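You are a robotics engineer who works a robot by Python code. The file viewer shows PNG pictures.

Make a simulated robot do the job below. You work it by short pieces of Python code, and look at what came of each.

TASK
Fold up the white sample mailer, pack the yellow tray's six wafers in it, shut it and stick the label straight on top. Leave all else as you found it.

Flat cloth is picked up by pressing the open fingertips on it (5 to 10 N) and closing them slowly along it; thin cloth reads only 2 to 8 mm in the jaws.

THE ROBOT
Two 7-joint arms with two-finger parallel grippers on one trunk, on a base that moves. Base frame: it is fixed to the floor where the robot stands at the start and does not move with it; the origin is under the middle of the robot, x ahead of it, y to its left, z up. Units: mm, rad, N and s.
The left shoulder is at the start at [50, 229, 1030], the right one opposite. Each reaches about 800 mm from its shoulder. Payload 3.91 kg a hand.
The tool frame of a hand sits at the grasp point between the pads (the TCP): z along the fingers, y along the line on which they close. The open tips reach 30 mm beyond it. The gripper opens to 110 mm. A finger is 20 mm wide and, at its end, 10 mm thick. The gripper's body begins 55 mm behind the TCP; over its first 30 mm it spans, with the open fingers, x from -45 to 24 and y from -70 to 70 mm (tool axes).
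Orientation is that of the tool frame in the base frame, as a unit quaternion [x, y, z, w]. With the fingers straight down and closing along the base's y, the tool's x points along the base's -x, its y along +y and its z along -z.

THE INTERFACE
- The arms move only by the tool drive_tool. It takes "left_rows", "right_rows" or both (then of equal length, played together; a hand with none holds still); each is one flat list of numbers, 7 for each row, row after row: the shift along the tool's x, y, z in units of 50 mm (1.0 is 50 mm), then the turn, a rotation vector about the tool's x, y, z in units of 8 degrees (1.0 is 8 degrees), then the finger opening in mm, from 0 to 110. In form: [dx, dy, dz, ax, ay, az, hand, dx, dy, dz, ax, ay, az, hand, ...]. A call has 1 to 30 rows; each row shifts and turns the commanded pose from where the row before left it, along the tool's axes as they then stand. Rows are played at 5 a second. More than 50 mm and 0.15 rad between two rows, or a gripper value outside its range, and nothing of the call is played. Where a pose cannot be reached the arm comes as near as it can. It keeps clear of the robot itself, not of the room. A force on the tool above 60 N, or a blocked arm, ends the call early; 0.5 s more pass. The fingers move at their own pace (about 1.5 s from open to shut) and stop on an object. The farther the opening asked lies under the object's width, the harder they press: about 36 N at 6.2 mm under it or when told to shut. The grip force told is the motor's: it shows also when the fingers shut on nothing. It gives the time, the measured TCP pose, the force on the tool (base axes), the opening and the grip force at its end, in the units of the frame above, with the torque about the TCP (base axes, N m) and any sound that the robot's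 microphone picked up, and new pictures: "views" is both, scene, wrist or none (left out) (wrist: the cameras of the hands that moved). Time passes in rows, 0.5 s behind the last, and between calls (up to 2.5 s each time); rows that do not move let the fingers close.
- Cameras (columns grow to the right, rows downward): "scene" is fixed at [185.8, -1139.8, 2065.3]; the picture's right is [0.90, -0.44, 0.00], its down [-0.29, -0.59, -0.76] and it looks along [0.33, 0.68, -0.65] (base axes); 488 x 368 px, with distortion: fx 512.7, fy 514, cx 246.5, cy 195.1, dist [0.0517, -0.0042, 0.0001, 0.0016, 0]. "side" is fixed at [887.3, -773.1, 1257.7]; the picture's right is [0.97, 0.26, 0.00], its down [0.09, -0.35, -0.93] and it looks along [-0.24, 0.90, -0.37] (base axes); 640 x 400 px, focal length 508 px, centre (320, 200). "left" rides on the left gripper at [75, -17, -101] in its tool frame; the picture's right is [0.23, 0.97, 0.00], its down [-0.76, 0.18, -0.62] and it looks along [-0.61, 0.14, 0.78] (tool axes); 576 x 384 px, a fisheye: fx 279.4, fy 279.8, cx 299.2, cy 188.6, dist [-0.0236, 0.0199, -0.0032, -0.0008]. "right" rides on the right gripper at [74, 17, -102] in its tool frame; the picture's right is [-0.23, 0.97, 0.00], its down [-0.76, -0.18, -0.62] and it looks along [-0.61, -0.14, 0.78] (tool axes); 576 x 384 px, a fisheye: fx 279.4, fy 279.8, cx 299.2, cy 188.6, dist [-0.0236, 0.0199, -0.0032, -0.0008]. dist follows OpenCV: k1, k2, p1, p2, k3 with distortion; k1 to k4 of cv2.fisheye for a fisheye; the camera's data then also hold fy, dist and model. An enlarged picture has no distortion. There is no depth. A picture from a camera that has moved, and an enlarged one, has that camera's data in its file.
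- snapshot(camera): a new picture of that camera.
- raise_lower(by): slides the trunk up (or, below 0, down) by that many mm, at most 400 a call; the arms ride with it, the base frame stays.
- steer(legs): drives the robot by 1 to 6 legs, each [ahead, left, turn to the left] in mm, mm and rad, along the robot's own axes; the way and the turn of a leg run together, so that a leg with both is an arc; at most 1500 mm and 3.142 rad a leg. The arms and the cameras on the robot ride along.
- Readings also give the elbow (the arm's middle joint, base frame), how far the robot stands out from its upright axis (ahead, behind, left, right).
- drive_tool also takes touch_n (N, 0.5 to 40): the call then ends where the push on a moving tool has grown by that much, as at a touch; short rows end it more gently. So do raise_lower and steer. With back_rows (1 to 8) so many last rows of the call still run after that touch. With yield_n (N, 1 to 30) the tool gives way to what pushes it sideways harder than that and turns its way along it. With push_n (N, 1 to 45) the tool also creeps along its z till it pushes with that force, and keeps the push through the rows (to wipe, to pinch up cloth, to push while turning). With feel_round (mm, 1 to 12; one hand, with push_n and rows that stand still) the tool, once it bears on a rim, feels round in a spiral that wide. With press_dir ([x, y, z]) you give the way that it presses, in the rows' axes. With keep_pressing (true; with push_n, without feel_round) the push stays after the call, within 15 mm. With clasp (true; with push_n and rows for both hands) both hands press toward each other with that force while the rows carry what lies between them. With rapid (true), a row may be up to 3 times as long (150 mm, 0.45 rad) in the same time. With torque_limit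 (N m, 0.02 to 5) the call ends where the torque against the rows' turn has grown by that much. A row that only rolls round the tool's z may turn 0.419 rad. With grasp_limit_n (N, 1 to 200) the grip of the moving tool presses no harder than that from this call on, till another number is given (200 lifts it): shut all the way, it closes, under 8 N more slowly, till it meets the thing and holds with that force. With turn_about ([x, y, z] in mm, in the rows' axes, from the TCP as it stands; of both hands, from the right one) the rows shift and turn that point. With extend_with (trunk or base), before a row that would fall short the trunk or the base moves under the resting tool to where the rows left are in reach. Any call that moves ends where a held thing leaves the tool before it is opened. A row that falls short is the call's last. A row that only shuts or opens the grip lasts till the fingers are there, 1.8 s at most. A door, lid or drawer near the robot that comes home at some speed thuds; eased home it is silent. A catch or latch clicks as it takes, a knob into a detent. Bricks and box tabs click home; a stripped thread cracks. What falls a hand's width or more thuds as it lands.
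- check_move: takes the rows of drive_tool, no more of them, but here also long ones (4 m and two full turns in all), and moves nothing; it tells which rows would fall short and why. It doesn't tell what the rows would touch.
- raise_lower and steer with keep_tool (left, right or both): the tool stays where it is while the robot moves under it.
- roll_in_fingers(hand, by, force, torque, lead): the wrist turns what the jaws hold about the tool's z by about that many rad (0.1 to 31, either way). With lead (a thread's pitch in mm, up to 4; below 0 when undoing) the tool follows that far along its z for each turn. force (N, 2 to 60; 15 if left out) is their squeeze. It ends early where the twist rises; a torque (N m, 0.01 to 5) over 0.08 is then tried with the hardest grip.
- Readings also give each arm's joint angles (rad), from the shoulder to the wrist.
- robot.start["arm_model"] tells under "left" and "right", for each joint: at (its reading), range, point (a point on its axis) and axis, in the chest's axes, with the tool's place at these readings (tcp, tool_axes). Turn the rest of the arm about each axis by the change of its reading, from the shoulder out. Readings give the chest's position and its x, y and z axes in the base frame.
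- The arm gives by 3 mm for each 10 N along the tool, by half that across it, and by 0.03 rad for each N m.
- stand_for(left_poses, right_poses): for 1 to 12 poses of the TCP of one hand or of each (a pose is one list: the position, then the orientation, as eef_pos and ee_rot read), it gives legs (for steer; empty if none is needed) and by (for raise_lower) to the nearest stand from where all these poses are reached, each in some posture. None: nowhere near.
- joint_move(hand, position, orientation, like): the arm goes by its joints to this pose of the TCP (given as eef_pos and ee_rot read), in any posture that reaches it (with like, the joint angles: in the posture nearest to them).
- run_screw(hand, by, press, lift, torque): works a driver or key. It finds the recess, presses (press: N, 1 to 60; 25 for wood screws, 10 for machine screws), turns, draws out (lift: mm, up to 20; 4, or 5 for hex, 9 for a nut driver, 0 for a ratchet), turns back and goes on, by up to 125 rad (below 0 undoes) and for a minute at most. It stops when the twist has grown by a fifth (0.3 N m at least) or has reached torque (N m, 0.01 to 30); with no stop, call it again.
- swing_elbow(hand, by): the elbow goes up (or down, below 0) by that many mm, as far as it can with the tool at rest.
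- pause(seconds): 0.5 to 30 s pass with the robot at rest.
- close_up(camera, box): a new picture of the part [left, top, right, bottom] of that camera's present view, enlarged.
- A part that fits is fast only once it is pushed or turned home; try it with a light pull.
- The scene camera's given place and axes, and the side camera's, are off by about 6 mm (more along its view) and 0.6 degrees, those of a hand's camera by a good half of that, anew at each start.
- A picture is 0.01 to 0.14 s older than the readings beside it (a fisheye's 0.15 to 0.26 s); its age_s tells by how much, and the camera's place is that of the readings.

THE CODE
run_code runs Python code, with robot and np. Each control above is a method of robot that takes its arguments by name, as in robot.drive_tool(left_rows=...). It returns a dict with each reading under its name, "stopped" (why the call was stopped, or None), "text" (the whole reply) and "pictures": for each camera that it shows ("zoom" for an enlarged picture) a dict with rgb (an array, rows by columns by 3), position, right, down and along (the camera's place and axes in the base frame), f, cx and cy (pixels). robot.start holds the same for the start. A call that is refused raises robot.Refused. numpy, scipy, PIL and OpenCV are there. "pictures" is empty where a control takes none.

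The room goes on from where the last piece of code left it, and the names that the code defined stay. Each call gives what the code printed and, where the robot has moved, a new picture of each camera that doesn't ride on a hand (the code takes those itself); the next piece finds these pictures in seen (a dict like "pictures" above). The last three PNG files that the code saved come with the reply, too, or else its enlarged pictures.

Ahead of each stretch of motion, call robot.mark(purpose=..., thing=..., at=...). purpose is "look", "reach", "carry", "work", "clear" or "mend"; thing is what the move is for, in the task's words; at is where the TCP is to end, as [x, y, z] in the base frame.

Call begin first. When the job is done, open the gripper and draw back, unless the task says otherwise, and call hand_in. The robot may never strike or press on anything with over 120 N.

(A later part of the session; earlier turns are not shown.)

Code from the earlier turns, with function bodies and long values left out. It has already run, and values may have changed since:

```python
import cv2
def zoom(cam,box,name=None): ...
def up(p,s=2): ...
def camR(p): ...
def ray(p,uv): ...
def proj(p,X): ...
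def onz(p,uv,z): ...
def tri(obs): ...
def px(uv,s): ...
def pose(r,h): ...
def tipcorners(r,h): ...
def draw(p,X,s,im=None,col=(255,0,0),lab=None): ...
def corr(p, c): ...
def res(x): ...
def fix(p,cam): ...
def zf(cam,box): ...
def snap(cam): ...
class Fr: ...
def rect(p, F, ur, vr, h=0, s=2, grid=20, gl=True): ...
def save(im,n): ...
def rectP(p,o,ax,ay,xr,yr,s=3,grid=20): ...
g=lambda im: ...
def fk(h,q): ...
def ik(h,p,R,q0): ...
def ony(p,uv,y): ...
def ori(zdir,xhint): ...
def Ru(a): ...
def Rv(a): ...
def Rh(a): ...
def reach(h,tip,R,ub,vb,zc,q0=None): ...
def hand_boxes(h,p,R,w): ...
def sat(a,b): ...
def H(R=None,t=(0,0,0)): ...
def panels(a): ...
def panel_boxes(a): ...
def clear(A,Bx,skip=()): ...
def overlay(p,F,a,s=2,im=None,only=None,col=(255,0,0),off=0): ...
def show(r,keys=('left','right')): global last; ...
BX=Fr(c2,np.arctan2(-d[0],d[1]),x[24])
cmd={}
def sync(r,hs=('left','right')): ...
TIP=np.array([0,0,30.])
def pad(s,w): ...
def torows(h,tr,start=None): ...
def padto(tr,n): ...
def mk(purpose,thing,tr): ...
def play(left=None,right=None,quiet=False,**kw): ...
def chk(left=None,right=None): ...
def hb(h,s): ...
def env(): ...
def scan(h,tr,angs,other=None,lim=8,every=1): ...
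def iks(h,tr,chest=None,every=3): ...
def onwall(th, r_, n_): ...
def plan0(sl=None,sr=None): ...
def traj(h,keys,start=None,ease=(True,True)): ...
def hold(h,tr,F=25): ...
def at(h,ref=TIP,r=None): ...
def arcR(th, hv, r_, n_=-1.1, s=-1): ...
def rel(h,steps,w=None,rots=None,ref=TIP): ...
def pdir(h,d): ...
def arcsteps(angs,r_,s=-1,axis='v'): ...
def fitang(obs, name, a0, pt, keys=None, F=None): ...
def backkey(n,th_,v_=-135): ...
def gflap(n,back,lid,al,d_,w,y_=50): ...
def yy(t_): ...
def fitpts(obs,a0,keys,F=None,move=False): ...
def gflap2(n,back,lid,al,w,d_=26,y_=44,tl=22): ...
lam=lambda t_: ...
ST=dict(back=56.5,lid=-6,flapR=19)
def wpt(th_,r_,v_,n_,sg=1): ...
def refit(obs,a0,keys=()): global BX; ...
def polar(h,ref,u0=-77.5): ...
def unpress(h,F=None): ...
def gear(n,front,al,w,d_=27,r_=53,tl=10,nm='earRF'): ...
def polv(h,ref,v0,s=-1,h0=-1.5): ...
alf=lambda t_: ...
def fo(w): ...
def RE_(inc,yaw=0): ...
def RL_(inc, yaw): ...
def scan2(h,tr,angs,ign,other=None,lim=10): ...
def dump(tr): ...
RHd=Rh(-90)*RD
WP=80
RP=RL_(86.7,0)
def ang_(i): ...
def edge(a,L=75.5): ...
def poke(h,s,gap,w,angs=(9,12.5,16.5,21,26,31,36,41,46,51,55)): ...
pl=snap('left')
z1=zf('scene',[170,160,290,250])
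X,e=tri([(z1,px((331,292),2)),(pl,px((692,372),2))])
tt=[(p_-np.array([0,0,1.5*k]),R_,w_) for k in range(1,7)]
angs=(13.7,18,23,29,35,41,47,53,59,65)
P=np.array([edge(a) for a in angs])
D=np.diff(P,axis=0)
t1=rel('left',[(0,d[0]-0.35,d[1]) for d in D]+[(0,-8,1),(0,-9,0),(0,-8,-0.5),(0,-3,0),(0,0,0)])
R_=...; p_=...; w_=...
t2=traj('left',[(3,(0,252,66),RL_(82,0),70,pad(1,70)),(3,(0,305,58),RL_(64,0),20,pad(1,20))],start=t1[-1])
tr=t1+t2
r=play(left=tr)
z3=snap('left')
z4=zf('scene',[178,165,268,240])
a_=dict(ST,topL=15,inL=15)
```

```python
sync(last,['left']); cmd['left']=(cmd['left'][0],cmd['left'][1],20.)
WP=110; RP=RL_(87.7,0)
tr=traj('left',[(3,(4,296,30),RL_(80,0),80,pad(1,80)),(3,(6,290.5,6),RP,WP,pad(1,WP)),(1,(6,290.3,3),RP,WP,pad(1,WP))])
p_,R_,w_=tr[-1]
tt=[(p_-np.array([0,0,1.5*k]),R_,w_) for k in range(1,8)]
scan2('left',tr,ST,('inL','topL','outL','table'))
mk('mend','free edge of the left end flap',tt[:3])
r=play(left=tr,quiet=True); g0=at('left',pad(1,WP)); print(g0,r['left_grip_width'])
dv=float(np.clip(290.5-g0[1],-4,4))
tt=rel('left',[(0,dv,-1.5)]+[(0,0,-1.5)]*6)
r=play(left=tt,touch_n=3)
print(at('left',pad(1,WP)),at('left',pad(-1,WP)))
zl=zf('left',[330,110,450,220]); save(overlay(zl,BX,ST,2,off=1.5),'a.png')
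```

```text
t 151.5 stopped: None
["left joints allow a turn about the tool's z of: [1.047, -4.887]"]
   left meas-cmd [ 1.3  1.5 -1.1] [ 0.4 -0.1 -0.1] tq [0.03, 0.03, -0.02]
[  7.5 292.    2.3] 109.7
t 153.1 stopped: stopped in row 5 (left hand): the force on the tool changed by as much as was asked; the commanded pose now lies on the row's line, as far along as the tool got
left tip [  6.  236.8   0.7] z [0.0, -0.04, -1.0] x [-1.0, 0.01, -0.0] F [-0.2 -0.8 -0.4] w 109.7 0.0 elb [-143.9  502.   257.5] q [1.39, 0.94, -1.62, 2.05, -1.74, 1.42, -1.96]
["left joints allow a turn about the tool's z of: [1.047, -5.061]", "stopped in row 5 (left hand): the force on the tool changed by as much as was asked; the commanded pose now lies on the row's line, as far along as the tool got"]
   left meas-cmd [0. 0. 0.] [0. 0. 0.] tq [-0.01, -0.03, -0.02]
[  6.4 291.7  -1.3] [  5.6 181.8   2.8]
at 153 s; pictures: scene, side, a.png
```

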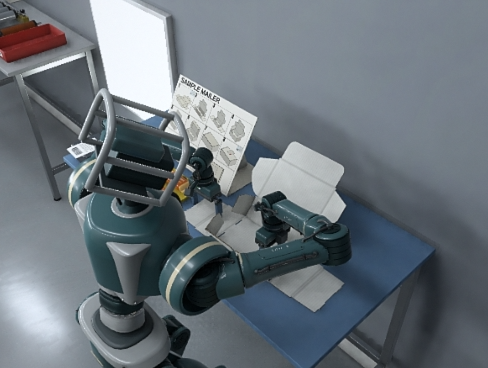

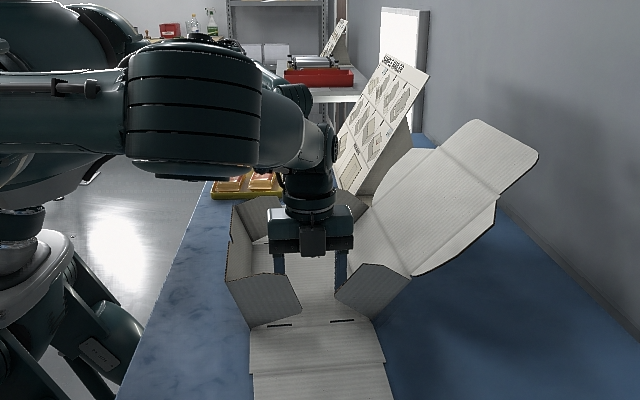

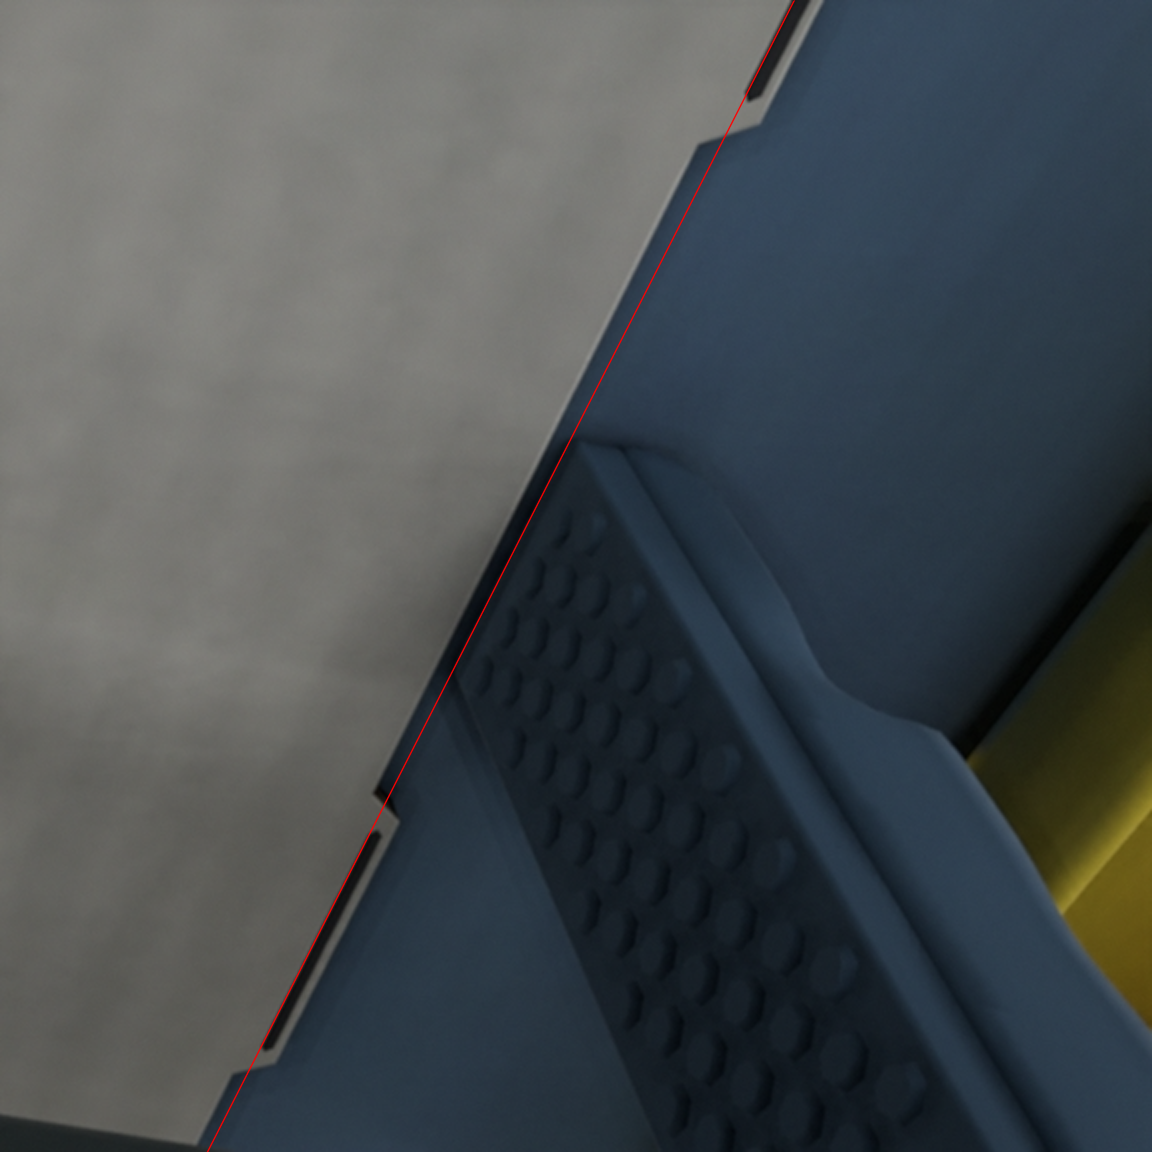

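```python
tr=rel('left',[(0,-1.5,-1.0),(0,-.5,-.3),(0,0,0),(0,0,0),(0,0,-3),(0,0,-3),(0,0,0),(0,0,4),(0,0,4),(0,-.1,3),(0,-.4,4),(0,-.7,5),(0,-.9,5)])
mk('work','lift the inner wall of the left end flap',tr)
r=play(left=tr,push_n=8,press_dir=pdir('left',(0,-1,0)),views='wrist')
p1=fix(r['pictures']['left'],'left'); print(at('left',pad(1,WP)))
F_=BX.R.inv().apply(r['left_contact_force'])
if F_[1]>4:
    angs=(13,17,22,28,35,42,49,55)
    D=np.diff(np.array([edge(a) for a in angs]),axis=0)
    tr=rel('left',[(0,d[0],d[1]) for d in D])
    r=play(left=tr,push_n=14,press_dir=pdir('left',(0,-np.cos(0.66),-np.sin(0.66))),views='wrist')
    p2=fix(r['pictures']['left'],'left'); print(at('left',pad(1,WP)))
    z4=zf('scene',[178,165,268,240]); a_=dict(ST,topL=27,inL=27)
    save(up(p1,2),'a.png'); save(overlay(p2,BX,a_,2,off=1.5,only=('inL','topL','outL')),'b.png'); save(overlay(z4,BX,a_,2,off=1.5,only=('inL','topL','outL')),'c.png')
    F_=BX.R.inv().apply(r['left_contact_force']); q_=at('left',pad(1,WP))
    if np.linalg.norm(F_)>2.5:
        tr=traj('left',[(2,(q_[0],q_[1]-14,q_[2]+5),RP,WP,pad(1,WP)),(3,(q_[0],214,min(q_[2]+8,66)),RP,80,pad(1,80))])
        r=play(left=tr); print(at('left',pad(1,80)))
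        z4=zf('scene',[178,165,268,240]); a_=dict(ST,topL=42,inL=42); save(overlay(z4,BX,a_,2,off=1.5,only=('inL','topL','outL')),'c.png')
```

```text
t 156.1 stopped: None
left tip [  6.4 232.4  18.1] z [0.0, -0.03, -1.0] x [-1.0, 0.0, -0.0] F [1.3 6.2 1.5] w 109.9 1.1 elb [-140.4  495.9  263.6] q [1.42, 0.92, -1.59, 2.06, -1.71, 1.46, -1.94]
["left joints allow a turn about the tool's z of: [1.047, -4.887]"]
   left meas-cmd [0. 0. 0.] [0. 0. 0.] tq [0.23, 0.01, -0.04]
[  6.5 287.4  16.6]
t 157.9 stopped: None
left tip [  6.7 199.1  64.4] z [0.0, -0.01, -1.0] x [-1.0, -0.0, -0.0] F [0.8 7.1 8. ] w 109.9 2.1 elb [-115.3  474.   281.9] q [1.5, 0.82, -1.53, 2.05, -1.62, 1.57, -1.84]
["left joints allow a turn about the tool's z of: [1.047, -4.887]"]
   left meas-cmd [0. 0. 0.] [0. 0. 0.] tq [0.66, 0.01, -0.01]
[  6.6 254.1  63.8]
t 159.3 stopped: None
left tip [  6.2 170.6  76.4] z [0.01, -0.04, -1.0] x [-1.0, 0.0, -0.01] F [-2.8  0.6 24. ] w 79.7 0.0 elb [-101.5  457.2  285.3] q [1.51, 0.75, -1.5, 2.03, -1.59, 1.57, -1.81]
["left joints allow a turn about the tool's z of: [1.047, -4.712]"]
   left meas-cmd [-0.6 -3.3  8.8] [-0.2 -0.3 -0. ] tq [1.0, 0.14, 0.01]
[  6.2 210.6  74.7]
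at 159 s; pictures: scene, side, a.png, b.png, c.png
```

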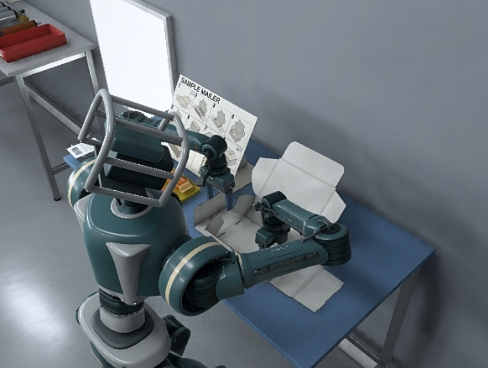

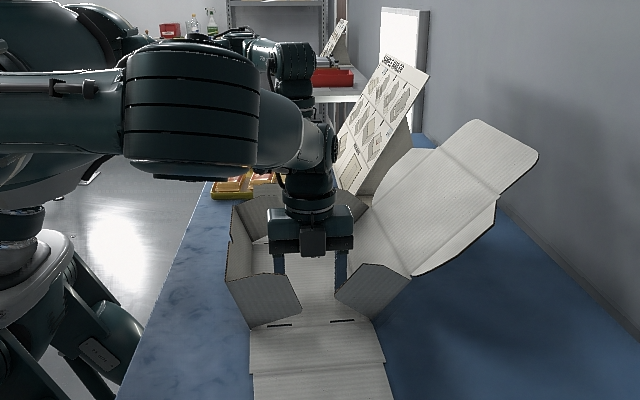

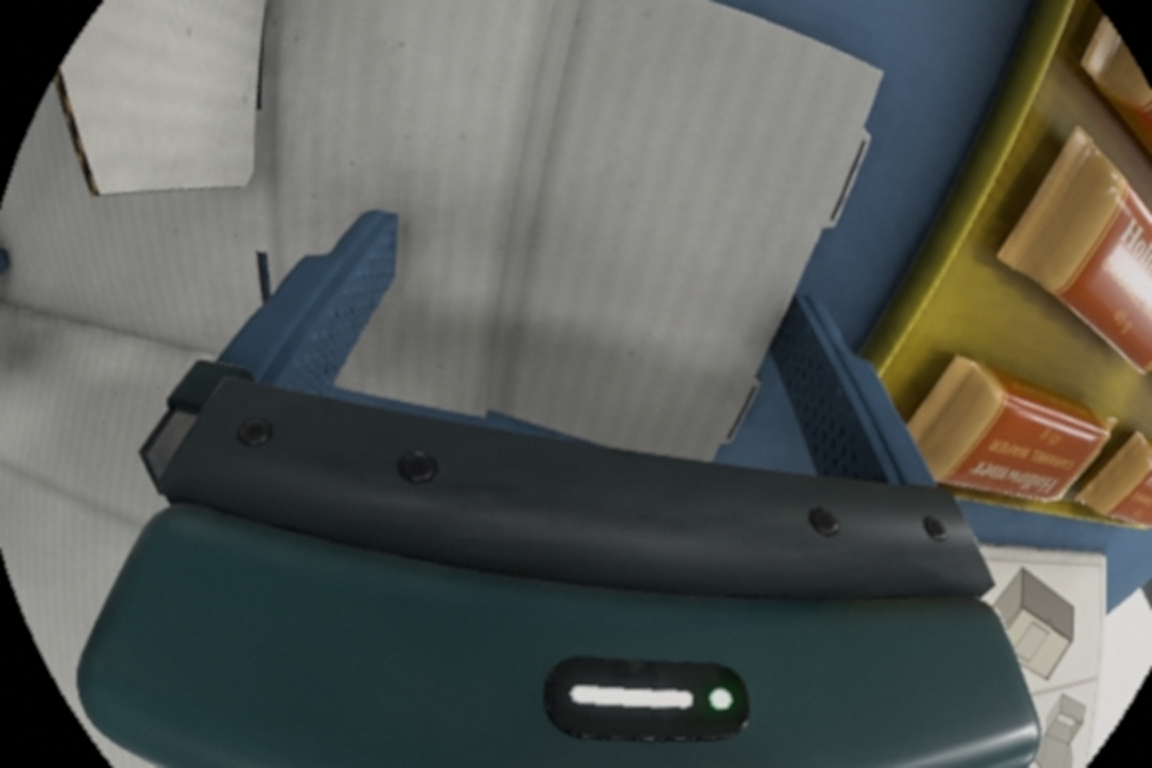

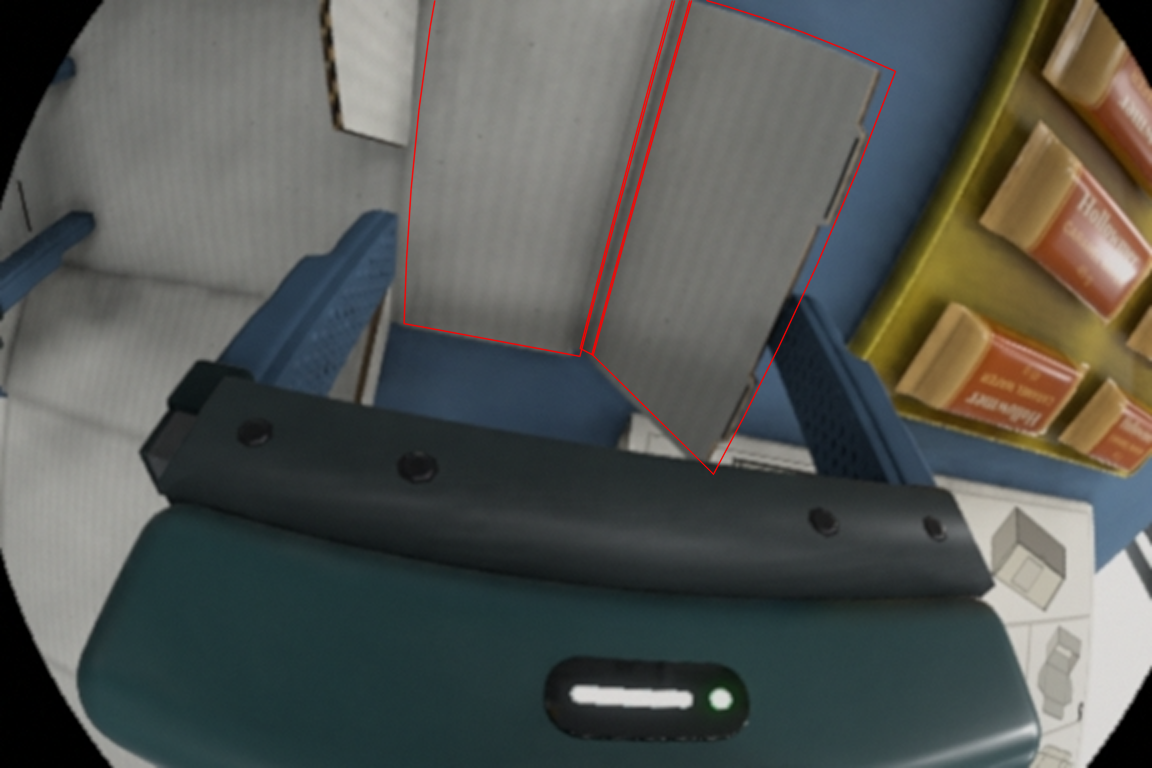

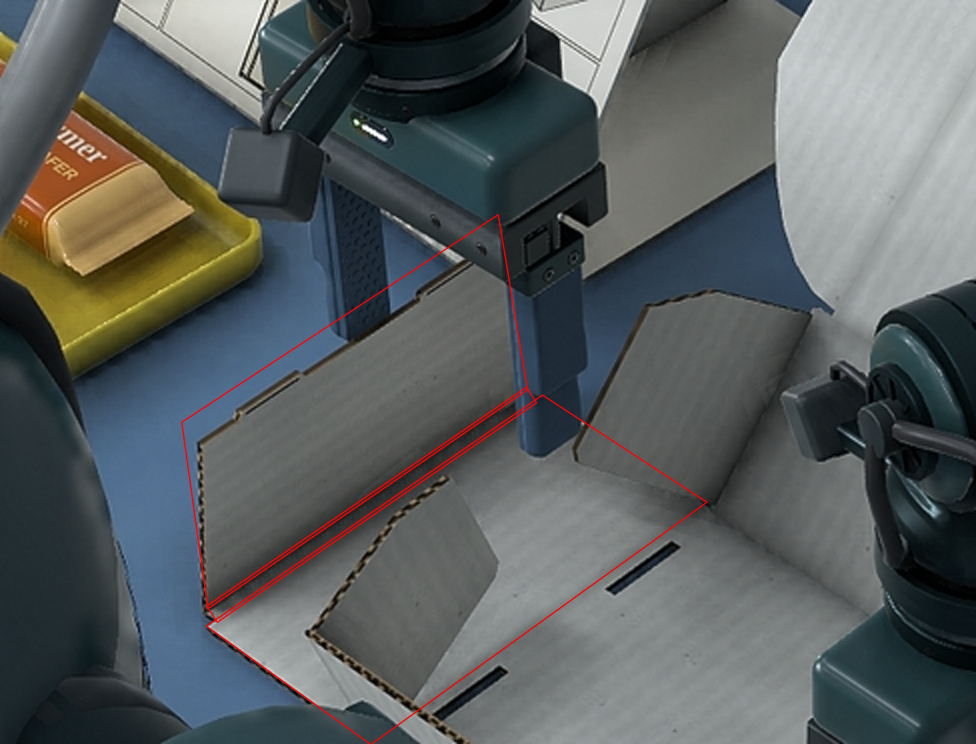

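```python
def e2(a): return np.array([np.cos(np.radians(a)),np.sin(np.radians(a))])
def chain(to,ab,tt=None):
    c=ab-to; tt=np.clip((c-52)*0.7,0,90) if tt is None else tt
    A=np.array([126.5,-1.5]); B=A+79.5*e2(to); C=B+6.5*e2(to+tt); return A,B,C,C+75.5*e2(ab)
def rollkey(to,ab,inc,r_,w=None,corner='pad',gap=0,tt=None):
    # returns tip centre (v,h), w ; upper finger's corner on the inner wall's outer face
    A,B,C,D=chain(to,ab,tt); P=C+r_*e2(ab)+1.5*e2(ab-90); y=e2(270+inc)
    if corner=='back': P=P+10*y
    n=e2(to-90)
    wq=(1.5+gap-(P-A)@n)/(y@n)
    if w is None: w=wq
    Lp=P+w*y
    return P+w/2*y,w,dict(rho=round((Lp-A)@e2(to),1),gap=round((Lp-A)@n-1.5,1),wq=round(wq,1))
RK=[(2,0,42,48,50,0,'back'),(2,14,72,43,50,0,'back'),(2,32,100,37,50,24,'back'),(2,48,124,33,51,48,'back'),(2,62,146,37,43,None,'pad'),(2,74,166,47,44,None,'pad'),(2,83,188,59,46,None,'pad'),(2,88,210,72,48,None,'pad'),(2,89.5,232,85,52,None,'pad'),(2,90,250,90,56,None,'pad'),(2,90,270,90,60,None,'pad')]
im=np.full((900,1400,3),255,np.uint8); S=4; cv=lambda q:(int((q[0]-20)*S),int(860-q[1]*S))
for j,(n,to,ab,inc,r_,w,cn) in enumerate(RK):
    c_,w_,inf=rollkey(to,ab,inc,r_,w,cn); print(to,ab,inc,np.round(c_,1),round(w_,1),inf,'body low',np.round(c_+85*e2(inc)+max(60,w_/2+15)*e2(270+inc)))
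    col=tuple(int(x) for x in cv2.applyColorMap(np.uint8([[j*23]]),cv2.COLORMAP_JET)[0,0]); col=tuple(int(x*0.8) for x in col)
    cv2.polylines(im,[np.int32([cv(q) for q in chain(to,ab)])],False,col,3,cv2.LINE_AA)
    for s in(1,-1):
        q=[c_+s*(w_/2+a)*e2(270+inc)+b*e2(inc) for a,b in((0,40),(0,0),(10,0),(10,30))]
        cv2.polylines(im,[np.int32([cv(x) for x in q])],False,col,1,cv2.LINE_AA)
cv2.rectangle(im,cv((122,2)),cv((137,76)),(0,0,0),1); cv2.line(im,cv((20,-3)),cv((370,-3)),(0,0,0),1)
save(im,'a.png')
```

```text
0 42 48 [258.1  24.2] 0 {'rho': np.float64(131.6), 'gap': np.float64(-27.2), 'wq': np.float64(40.6)} body low [360.  47.]
14 72 43 [233.5  59.5] 0 {'rho': np.float64(118.6), 'gap': np.float64(-34.8), 'wq': np.float64(39.8)} body low [337.  74.]
32 100 37 [204.7  77. ] 24 {'rho': np.float64(109.0), 'gap': np.float64(-14.7), 'wq': np.float64(38.7)} body low [309.  80.]
48 124 33 [173.7  78.1] 48 {'rho': np.float64(84.5), 'gap': np.float64(3.5), 'wq': np.float64(44.4)} body low [278.  74.]
62 146 37 [145.1  79.9] 51.4 {'rho': np.float64(69.8), 'gap': np.float64(-0.0), 'wq': np.float64(51.4)} body low [249.  83.]
74 166 47 [124.7  74.8] 54.5 {'rho': np.float64(60.5), 'gap': np.float64(-0.0), 'wq': np.float64(54.5)} body low [227.  96.]
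83 188 59 [110.7  64. ] 55.0 {'rho': np.float64(51.9), 'gap': np.float64(0.0), 'wq': np.float64(55.0)} body low [206. 106.]
88 210 72 [105.9  52. ] 49.8 {'rho': np.float64(45.9), 'gap': np.float64(0.0), 'wq': np.float64(49.8)} body low [189. 114.]
89.5 232 85 [108.3  39.2] 40.3 {'rho': np.float64(38.9), 'gap': np.float64(0.0), 'wq': np.float64(40.3)} body low [175. 119.]
90 250 90 [113.8  27.5] 28.4 {'rho': np.float64(29.0), 'gap': np.float64(0.0), 'wq': np.float64(28.4)} body low [174. 113.]
90 270 90 [123.3  18. ] 9.5 {'rho': np.float64(19.5), 'gap': np.float64(0.0), 'wq': np.float64(9.5)} body low [183. 103.]
at 159 s; pictures: a.png
```

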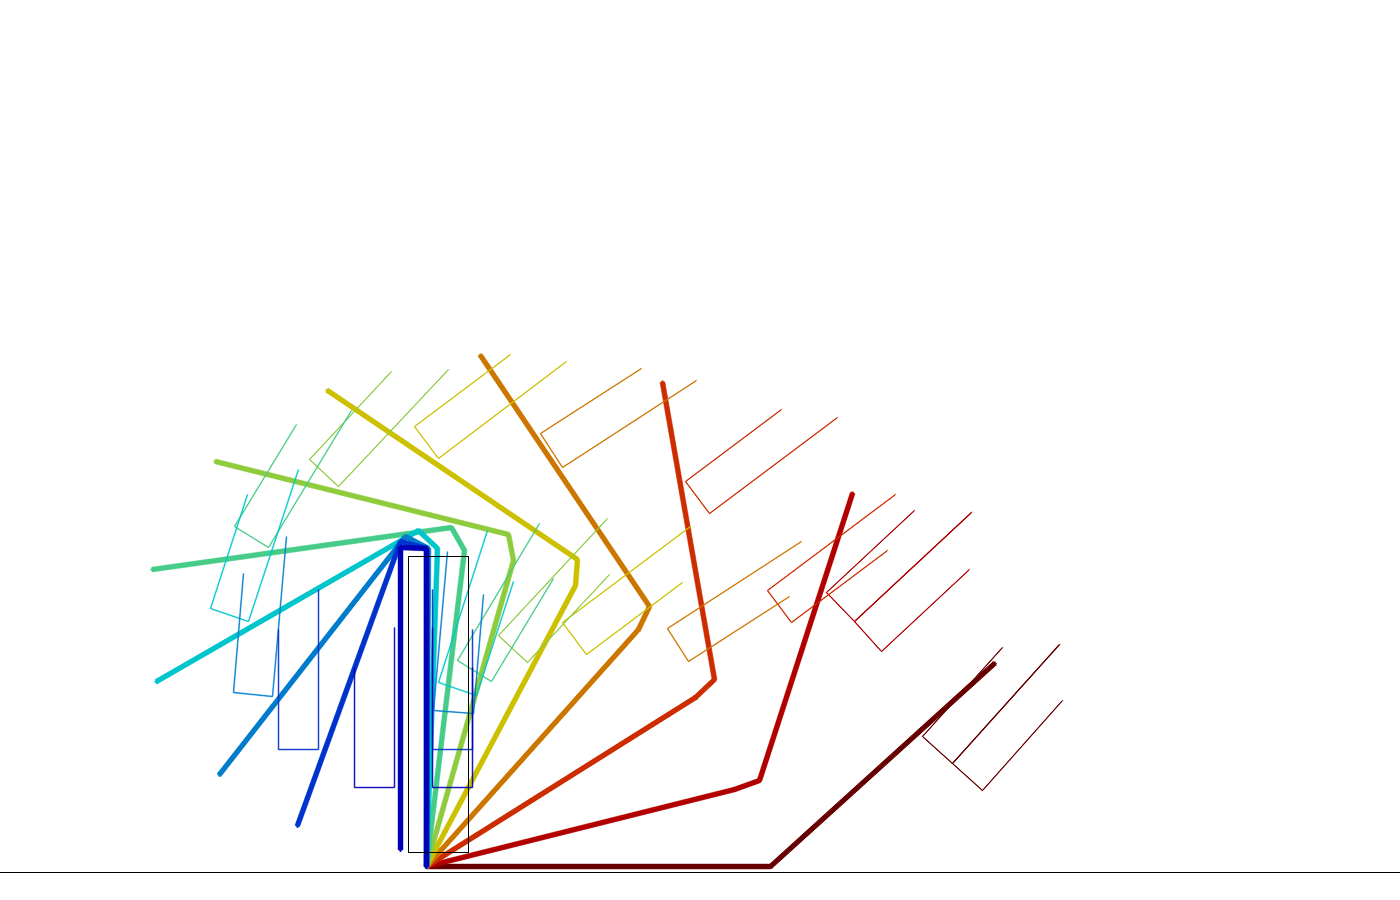

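```python
p_,R_=pose(last,'left'); cmd['left']=(p_+BX.R.apply([0,-0.5,-11.0]),R_,80.)
unpress('right')
tl_=traj('left',[(3,(5,176,88),RL_(86,0),72),(3,(2,250,88),RL_(70,0),30),(3,(0,290,64),RL_(54,0),0),(2,(0,290,46),RL_(50,0),0)])
def earpress(ub,uf,h_,v_): return ((ub+uf)/2,v_,h_),RHd,ub-uf-20
tr_=traj('right',[(3,(6,-63,30),RHd,76),(3,(10,-76,92),RHd,96),(3,(14,-120,108),RHd,108),(2,)+earpress(78.5,-49.5,98,-132)])
a_=dict(ST,inL=42)
scan('left',tl_[2:],a_,other=tr_[2:]); print('--'); scan('right',tr_,a_,other=tl_)
chk(left=tl_,right=tr_)
```

```text
--
0 [(-8.3, 'f-', 'base'), (-8.2, 'f+', 'base'), (-4.7, 'f-', 'table'), (-4.6, 'f+', 'table')]
8 [(5.0, 'f+', 'earRB')]
9 [(-1.1, 'f+', 'earRB')]
10 [(-6.3, 'f+', 'earRB'), (3.0, 'f-', 'earRF')]
every row is in reach
at 159 s; pictures: scene, side
```

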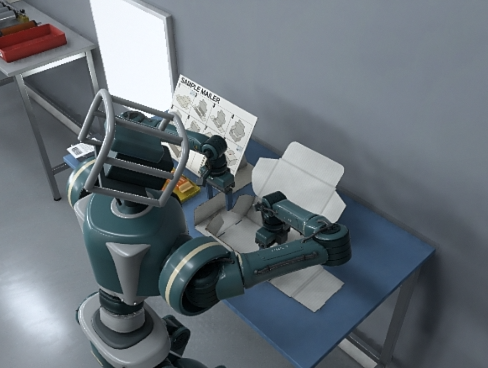

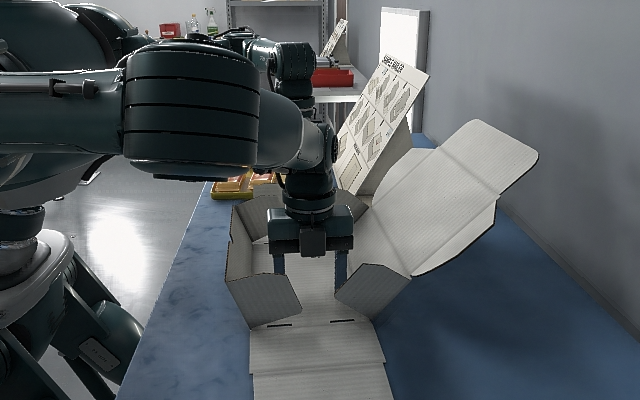

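```python
tr_=traj('right',[(3,(6,-63,30),RHd,76),(3,(10,-76,94),RHd,96),(3,(14,-122,112),RHd,108),(2,)+earpress(78.5,-49.5,99,-132)])
mk('reach','left end flap and the right ears of the mailer',tl_)
r=play(left=tl_,right=tr_)
z2=zf('side',[205,195,435,350]); pl=snap('left'); z4=zf('scene',[170,160,330,280]); a_=dict(ST,inL=42)
save(overlay(z2,BX,a_,2),'a.png'); save(overlay(pl,BX,a_,2),'b.png'); save(overlay(z4,BX,a_,2),'c.png')
```

```text
t 162.5 stopped: None
left tip [ -0.4 289.6  44.8] z [-0.01, -0.66, -0.75] x [-1.0, 0.0, 0.01] F [-1.1  1.   0.5] w 0.0 28.0 elb [-277.7  564.1  271.7] q [1.14, 1.42, -1.38, 1.95, -1.03, 1.05, -2.79]
right tip [  15.9 -131.7   99.6] z [-0.01, -0.0, -1.0] x [0.0, 1.0, -0.0] F [-0.8 -0.9 -1.4] w 107.8 0.1 elb [-111.9 -393.9  360.3] q [1.88, 0.75, -1.86, 1.92, -1.38, 1.43, -0.51]
["left joints allow a turn about the tool's z of: [0.175, -5.76]", "right joints allow a turn about the tool's z of: [3.665, -2.443]"]
   left meas-cmd [-0.2  0.1 -1.6] [-1.1  0.6 -0. ] tq [0.0, 0.0, -0.01]
   right meas-cmd [1.6 0.4 0.6] [-0.2  0.4 -0.1] tq [-0.03, 0.02, 0.02]
at 163 s; pictures: scene, side, a.png, b.png, c.png
```

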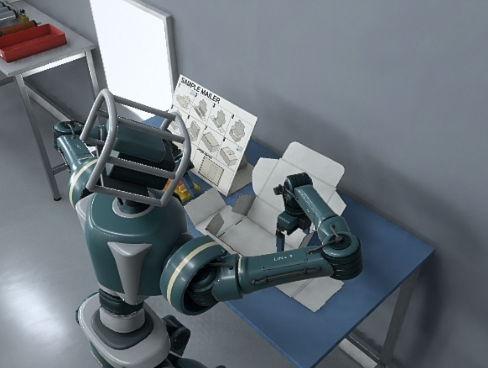

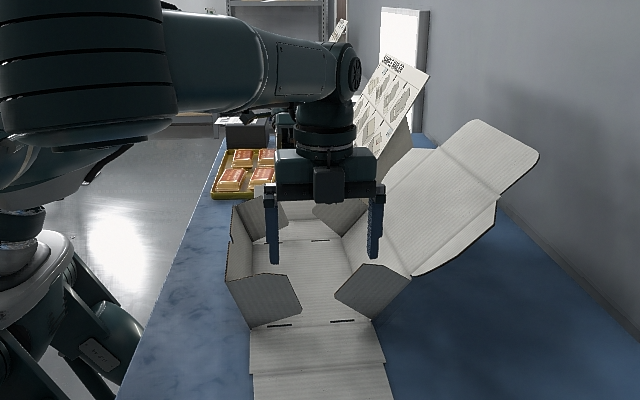

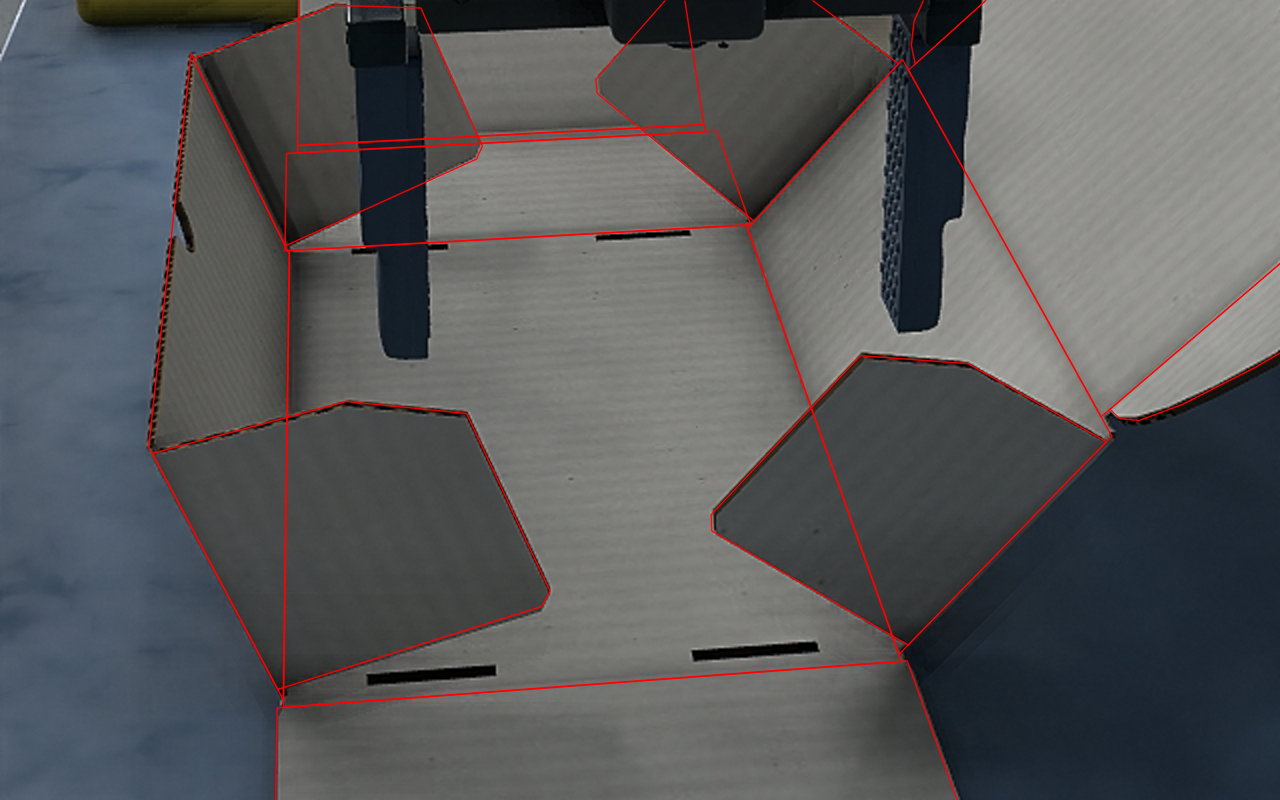

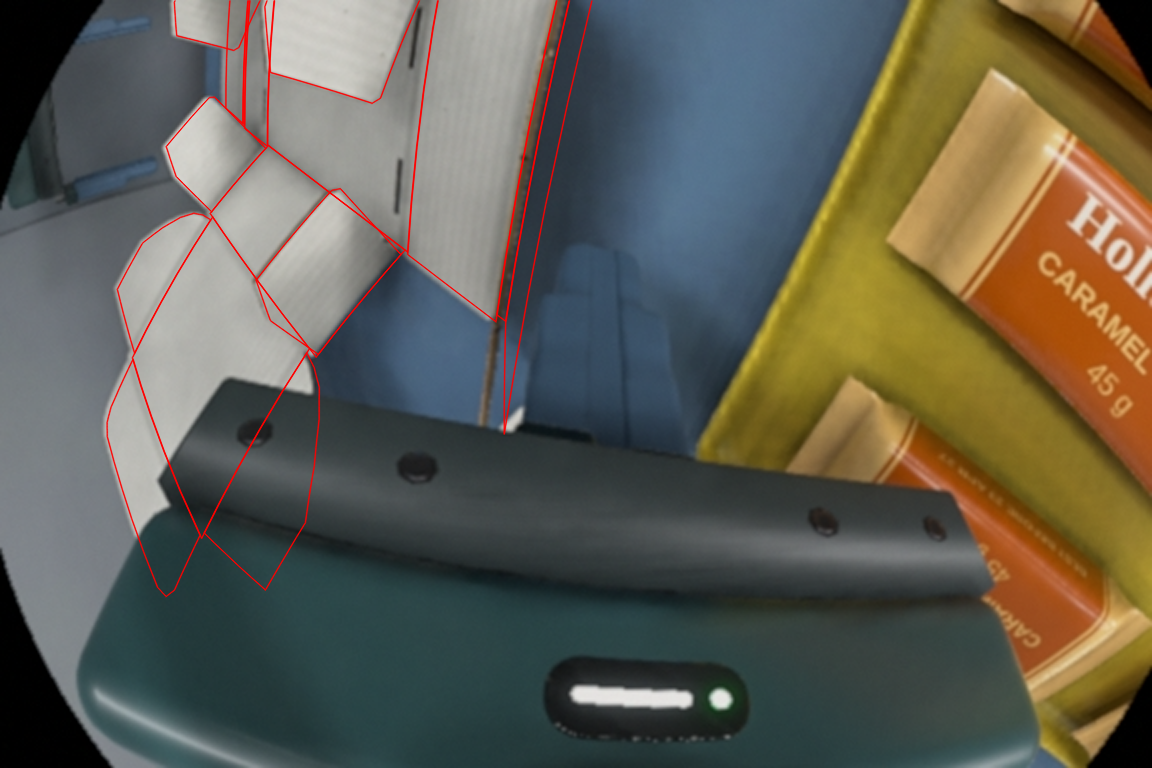

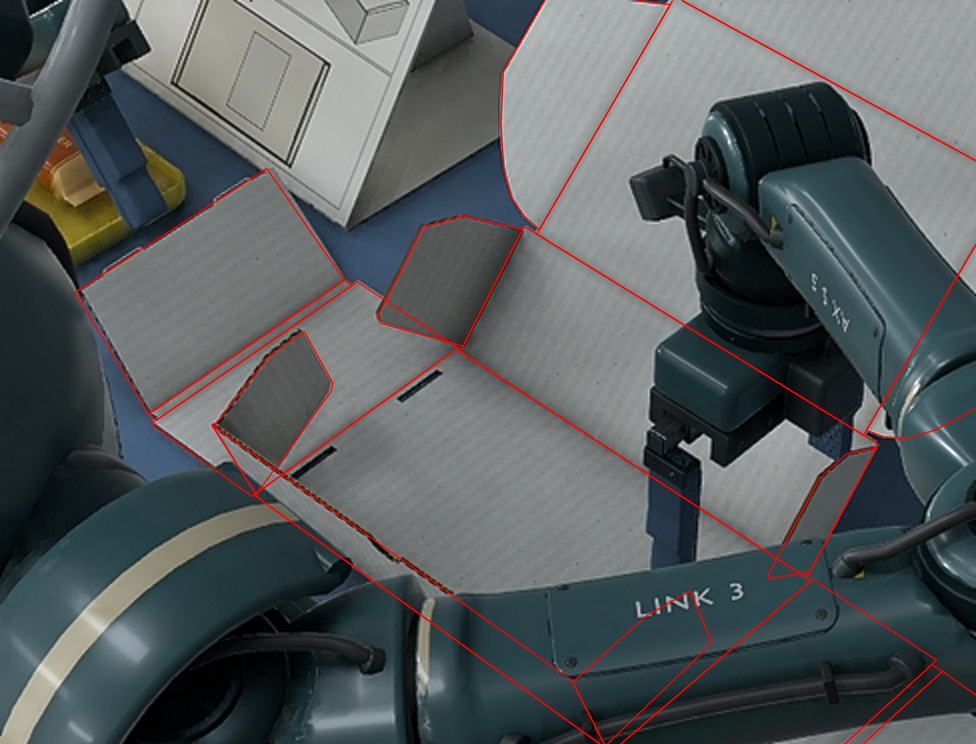

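```python
ST.update(inL=44)
def cham(th,s_=58):
    r_=74-(s_-48.5)*13/25; return onwall(th,r_,s_)
def epk(th,v_,thf_=None):
    ub,h_=cham(th); return earpress(ub,-ub,h_,v_)
tr_=traj('right',[(2,)+earpress(77.5,-50.5,90.5,-132),(3,)+earpress(57.4,-50,86.3,-132),(2,)+epk(70,-131),(2,)+epk(77,-128.5),(2,)+epk(83,-125.5)])
for p_,R_,w_ in tr_: print(np.round(BX.l(p_+R_.apply(TIP)),1),round(w_,1))
mk('work','stand the front and back walls up by their right ears',tr_)
r=play(right=tr_)
a_=dict(ST,back=83,front=83,earRB=88,earRF=88,lid=-2)
z2=zf('side',[205,195,435,350]); pl=snap('left'); z4=zf('scene',[170,140,330,280])
save(overlay(z2,BX,a_,2),'a.png'); save(overlay(pl,BX,a_,2),'b.png'); save(overlay(z4,BX,a_,2),'c.png')
```

```text
[  14.2 -132.    94.9] 108.0
[  13.5 -132.    90.5] 108.0
[  11.1 -132.    88.8] 101.1
[   7.1 -132.    87.6] 94.3
[   3.7 -132.    86.3] 87.4
[   1.3 -131.7   84.9] 80.3
[   0.  -131.    83.2] 73.2
[   0.  -129.9   81.2] 63.1
[  -0.  -128.5   78.8] 53.0
[  -0.  -126.7   76. ] 44.9
[  -0.  -125.5   74.1] 36.7
t 165.0 stopped: None
right tip [   0.4 -126.7   78.4] z [0.0, 0.0, -1.0] x [0.0, 1.0, 0.0] F [-0.7 -0.2  5.3] w 36.6 0.0 elb [-114.  -396.5  353.9] q [1.84, 0.76, -1.88, 2.0, -1.44, 1.38, -0.44]
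["right joints allow a turn about the tool's z of: [3.665, -2.443]"]
   right meas-cmd [ 0.4 -1.2  4.3] [ 0.   0.  -0.1] tq [-0.02, -0.06, 0.0]
at 165 s; pictures: scene, side, a.png, b.png, c.png
```

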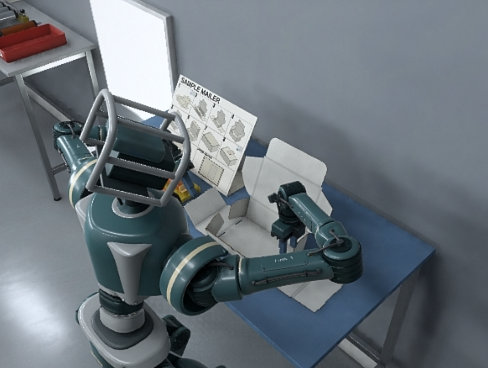

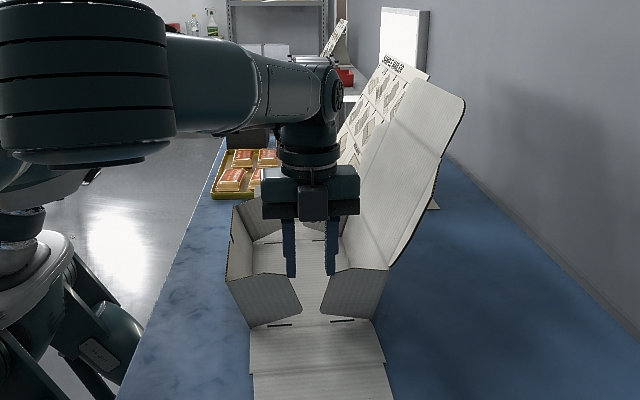

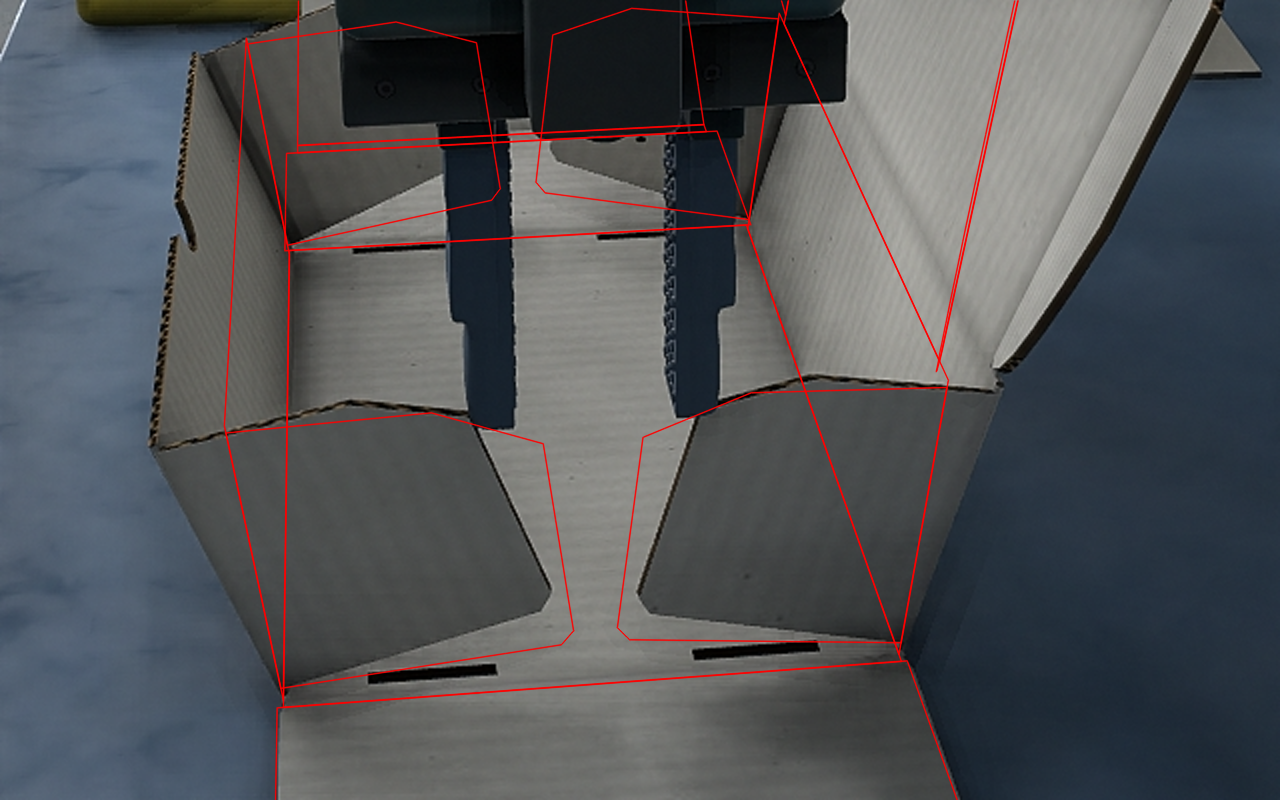

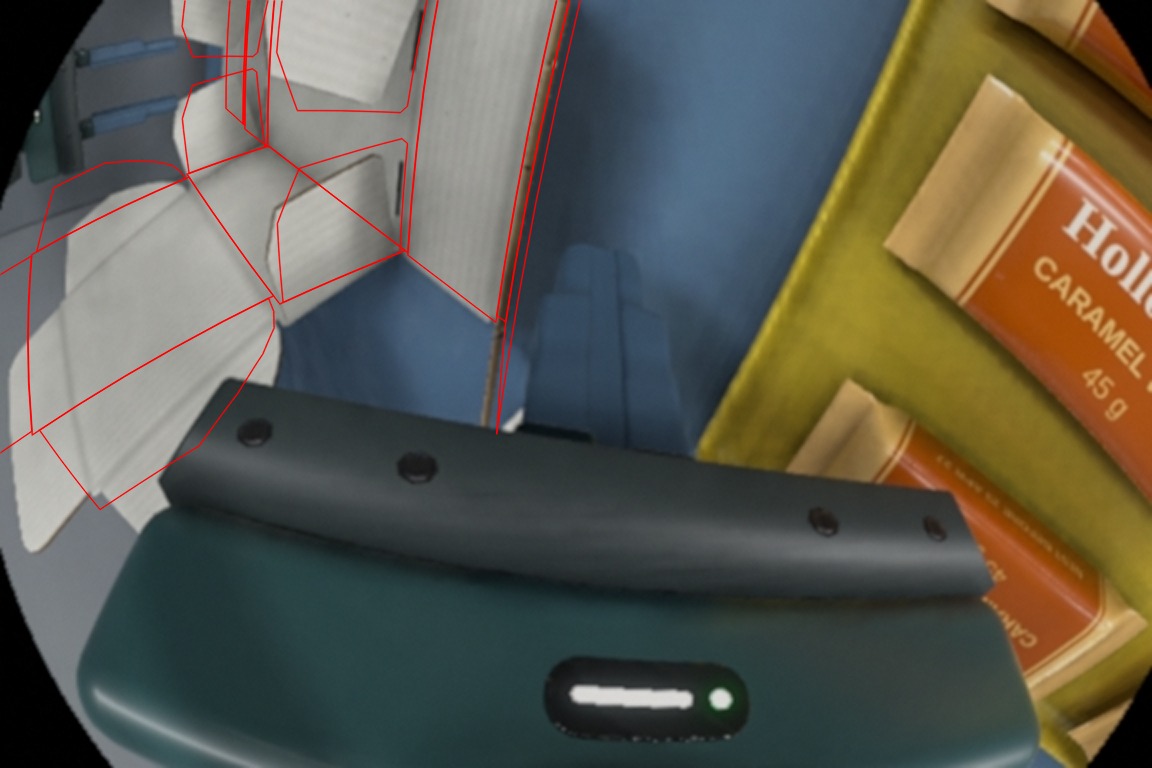

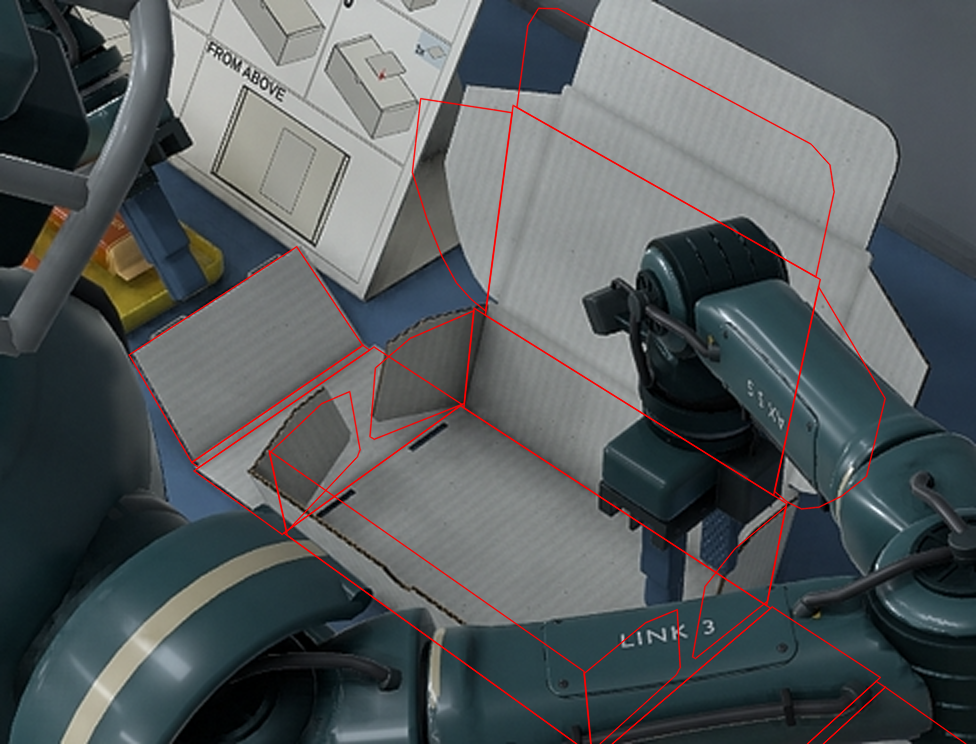

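```python
def twoc(cb,cf,v_,dz,w=None):
    cb=np.array(cb,float); cf=np.array(cf,float); d=cb-cf; L=np.linalg.norm(d); tau=np.degrees(np.arctan2(-d[1],d[0]))
    w=L-16 if w is None else w; c_=cb-d/L*(w/2+8)
    return (c_[0],v_,c_[1]+dz),Rv(tau)*RHd,w
def cf_(th,s_=66): u_,h_=cham(th,s_); return (-u_,h_)
w0=cmd['right'][2]
keys=[(2,)+twoc((26.3,78.2),(-26,83.7),-125.5,-4.8,w0),(4,)+twoc((26.5,78.2),(-40.4,85.2),-125.5,-5,51.3),(1,)+twoc((26.5,78.2),(-40,82.3),-125.5,-5.5,51.3),(2,)+twoc(cham(78,71),cf_(77),-124.5,-7.5),(2,)+twoc(cham(83,71),cf_(83),-123,-9)]
tr_=traj('right',keys)
for p_,R_,w_ in tr_: print(np.round(BX.l(p_+R_.apply([0,w_/2+8,30])),1),np.round(BX.l(p_+R_.apply([0,-w_/2-8,30])),1),round(w_,1))
mk('mend','stand the front and back walls up by their right ears',tr_)
r=play(right=tr_)
a_=dict(ST,back=83,front=83,earRB=88,earRF=88,lid=-2)
z2=zf('side',[205,195,435,350]); pl=snap('left'); z4=zf('scene',[170,140,330,280])
save(overlay(z2,BX,a_,2),'a.png'); save(overlay(z4,BX,a_,2),'c.png')
```

```text
[  26.4 -125.5   73.8] [ -26.3 -125.5   76.5] 36.7
[  26.3 -125.5   73.4] [ -26.1 -125.5   78.9] 36.7
[  27.  -125.5   73.4] [ -29.  -125.5   79.3] 40.3
[  26.5 -125.5   73.4] [ -33.2 -125.5   79.7] 44.0
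[  25.9 -125.5   73.3] [ -37.4 -125.5   80. ] 47.6
[  26.5 -125.5   73.2] [ -40.4 -125.5   80.2] 51.3
[  26.5 -125.5   72.7] [ -40.7 -125.5   76.8] 51.3
[  23.6 -125.2   70. ] [ -34.4 -125.1   73.2] 42.1
[  21.  -124.5   66.7] [ -27.8 -124.5   69.1] 32.9
[  18.  -123.6   62.6] [ -23.7 -123.6   64.8] 25.7
[  14.6 -123.    60. ] [ -19.9 -123.    62. ] 18.6
t 167.5 stopped: None
right tip [  -2.3 -122.    62.2] z [-0.06, -0.01, -1.0] x [0.01, 1.0, -0.01] F [-0.3 -0.3  0.2] w 18.1 0.0 elb [-104.9 -385.7  351. ] q [1.82, 0.72, -1.91, 1.95, -1.41, 1.37, -0.46]
["right joints allow a turn about the tool's z of: [3.491, -2.443]"]
   right meas-cmd [0.4 1.2 1.2] [-0.4  0.1 -0.3] tq [0.03, -0.01, 0.02]
at 168 s; pictures: scene, side, a.png, c.png
```

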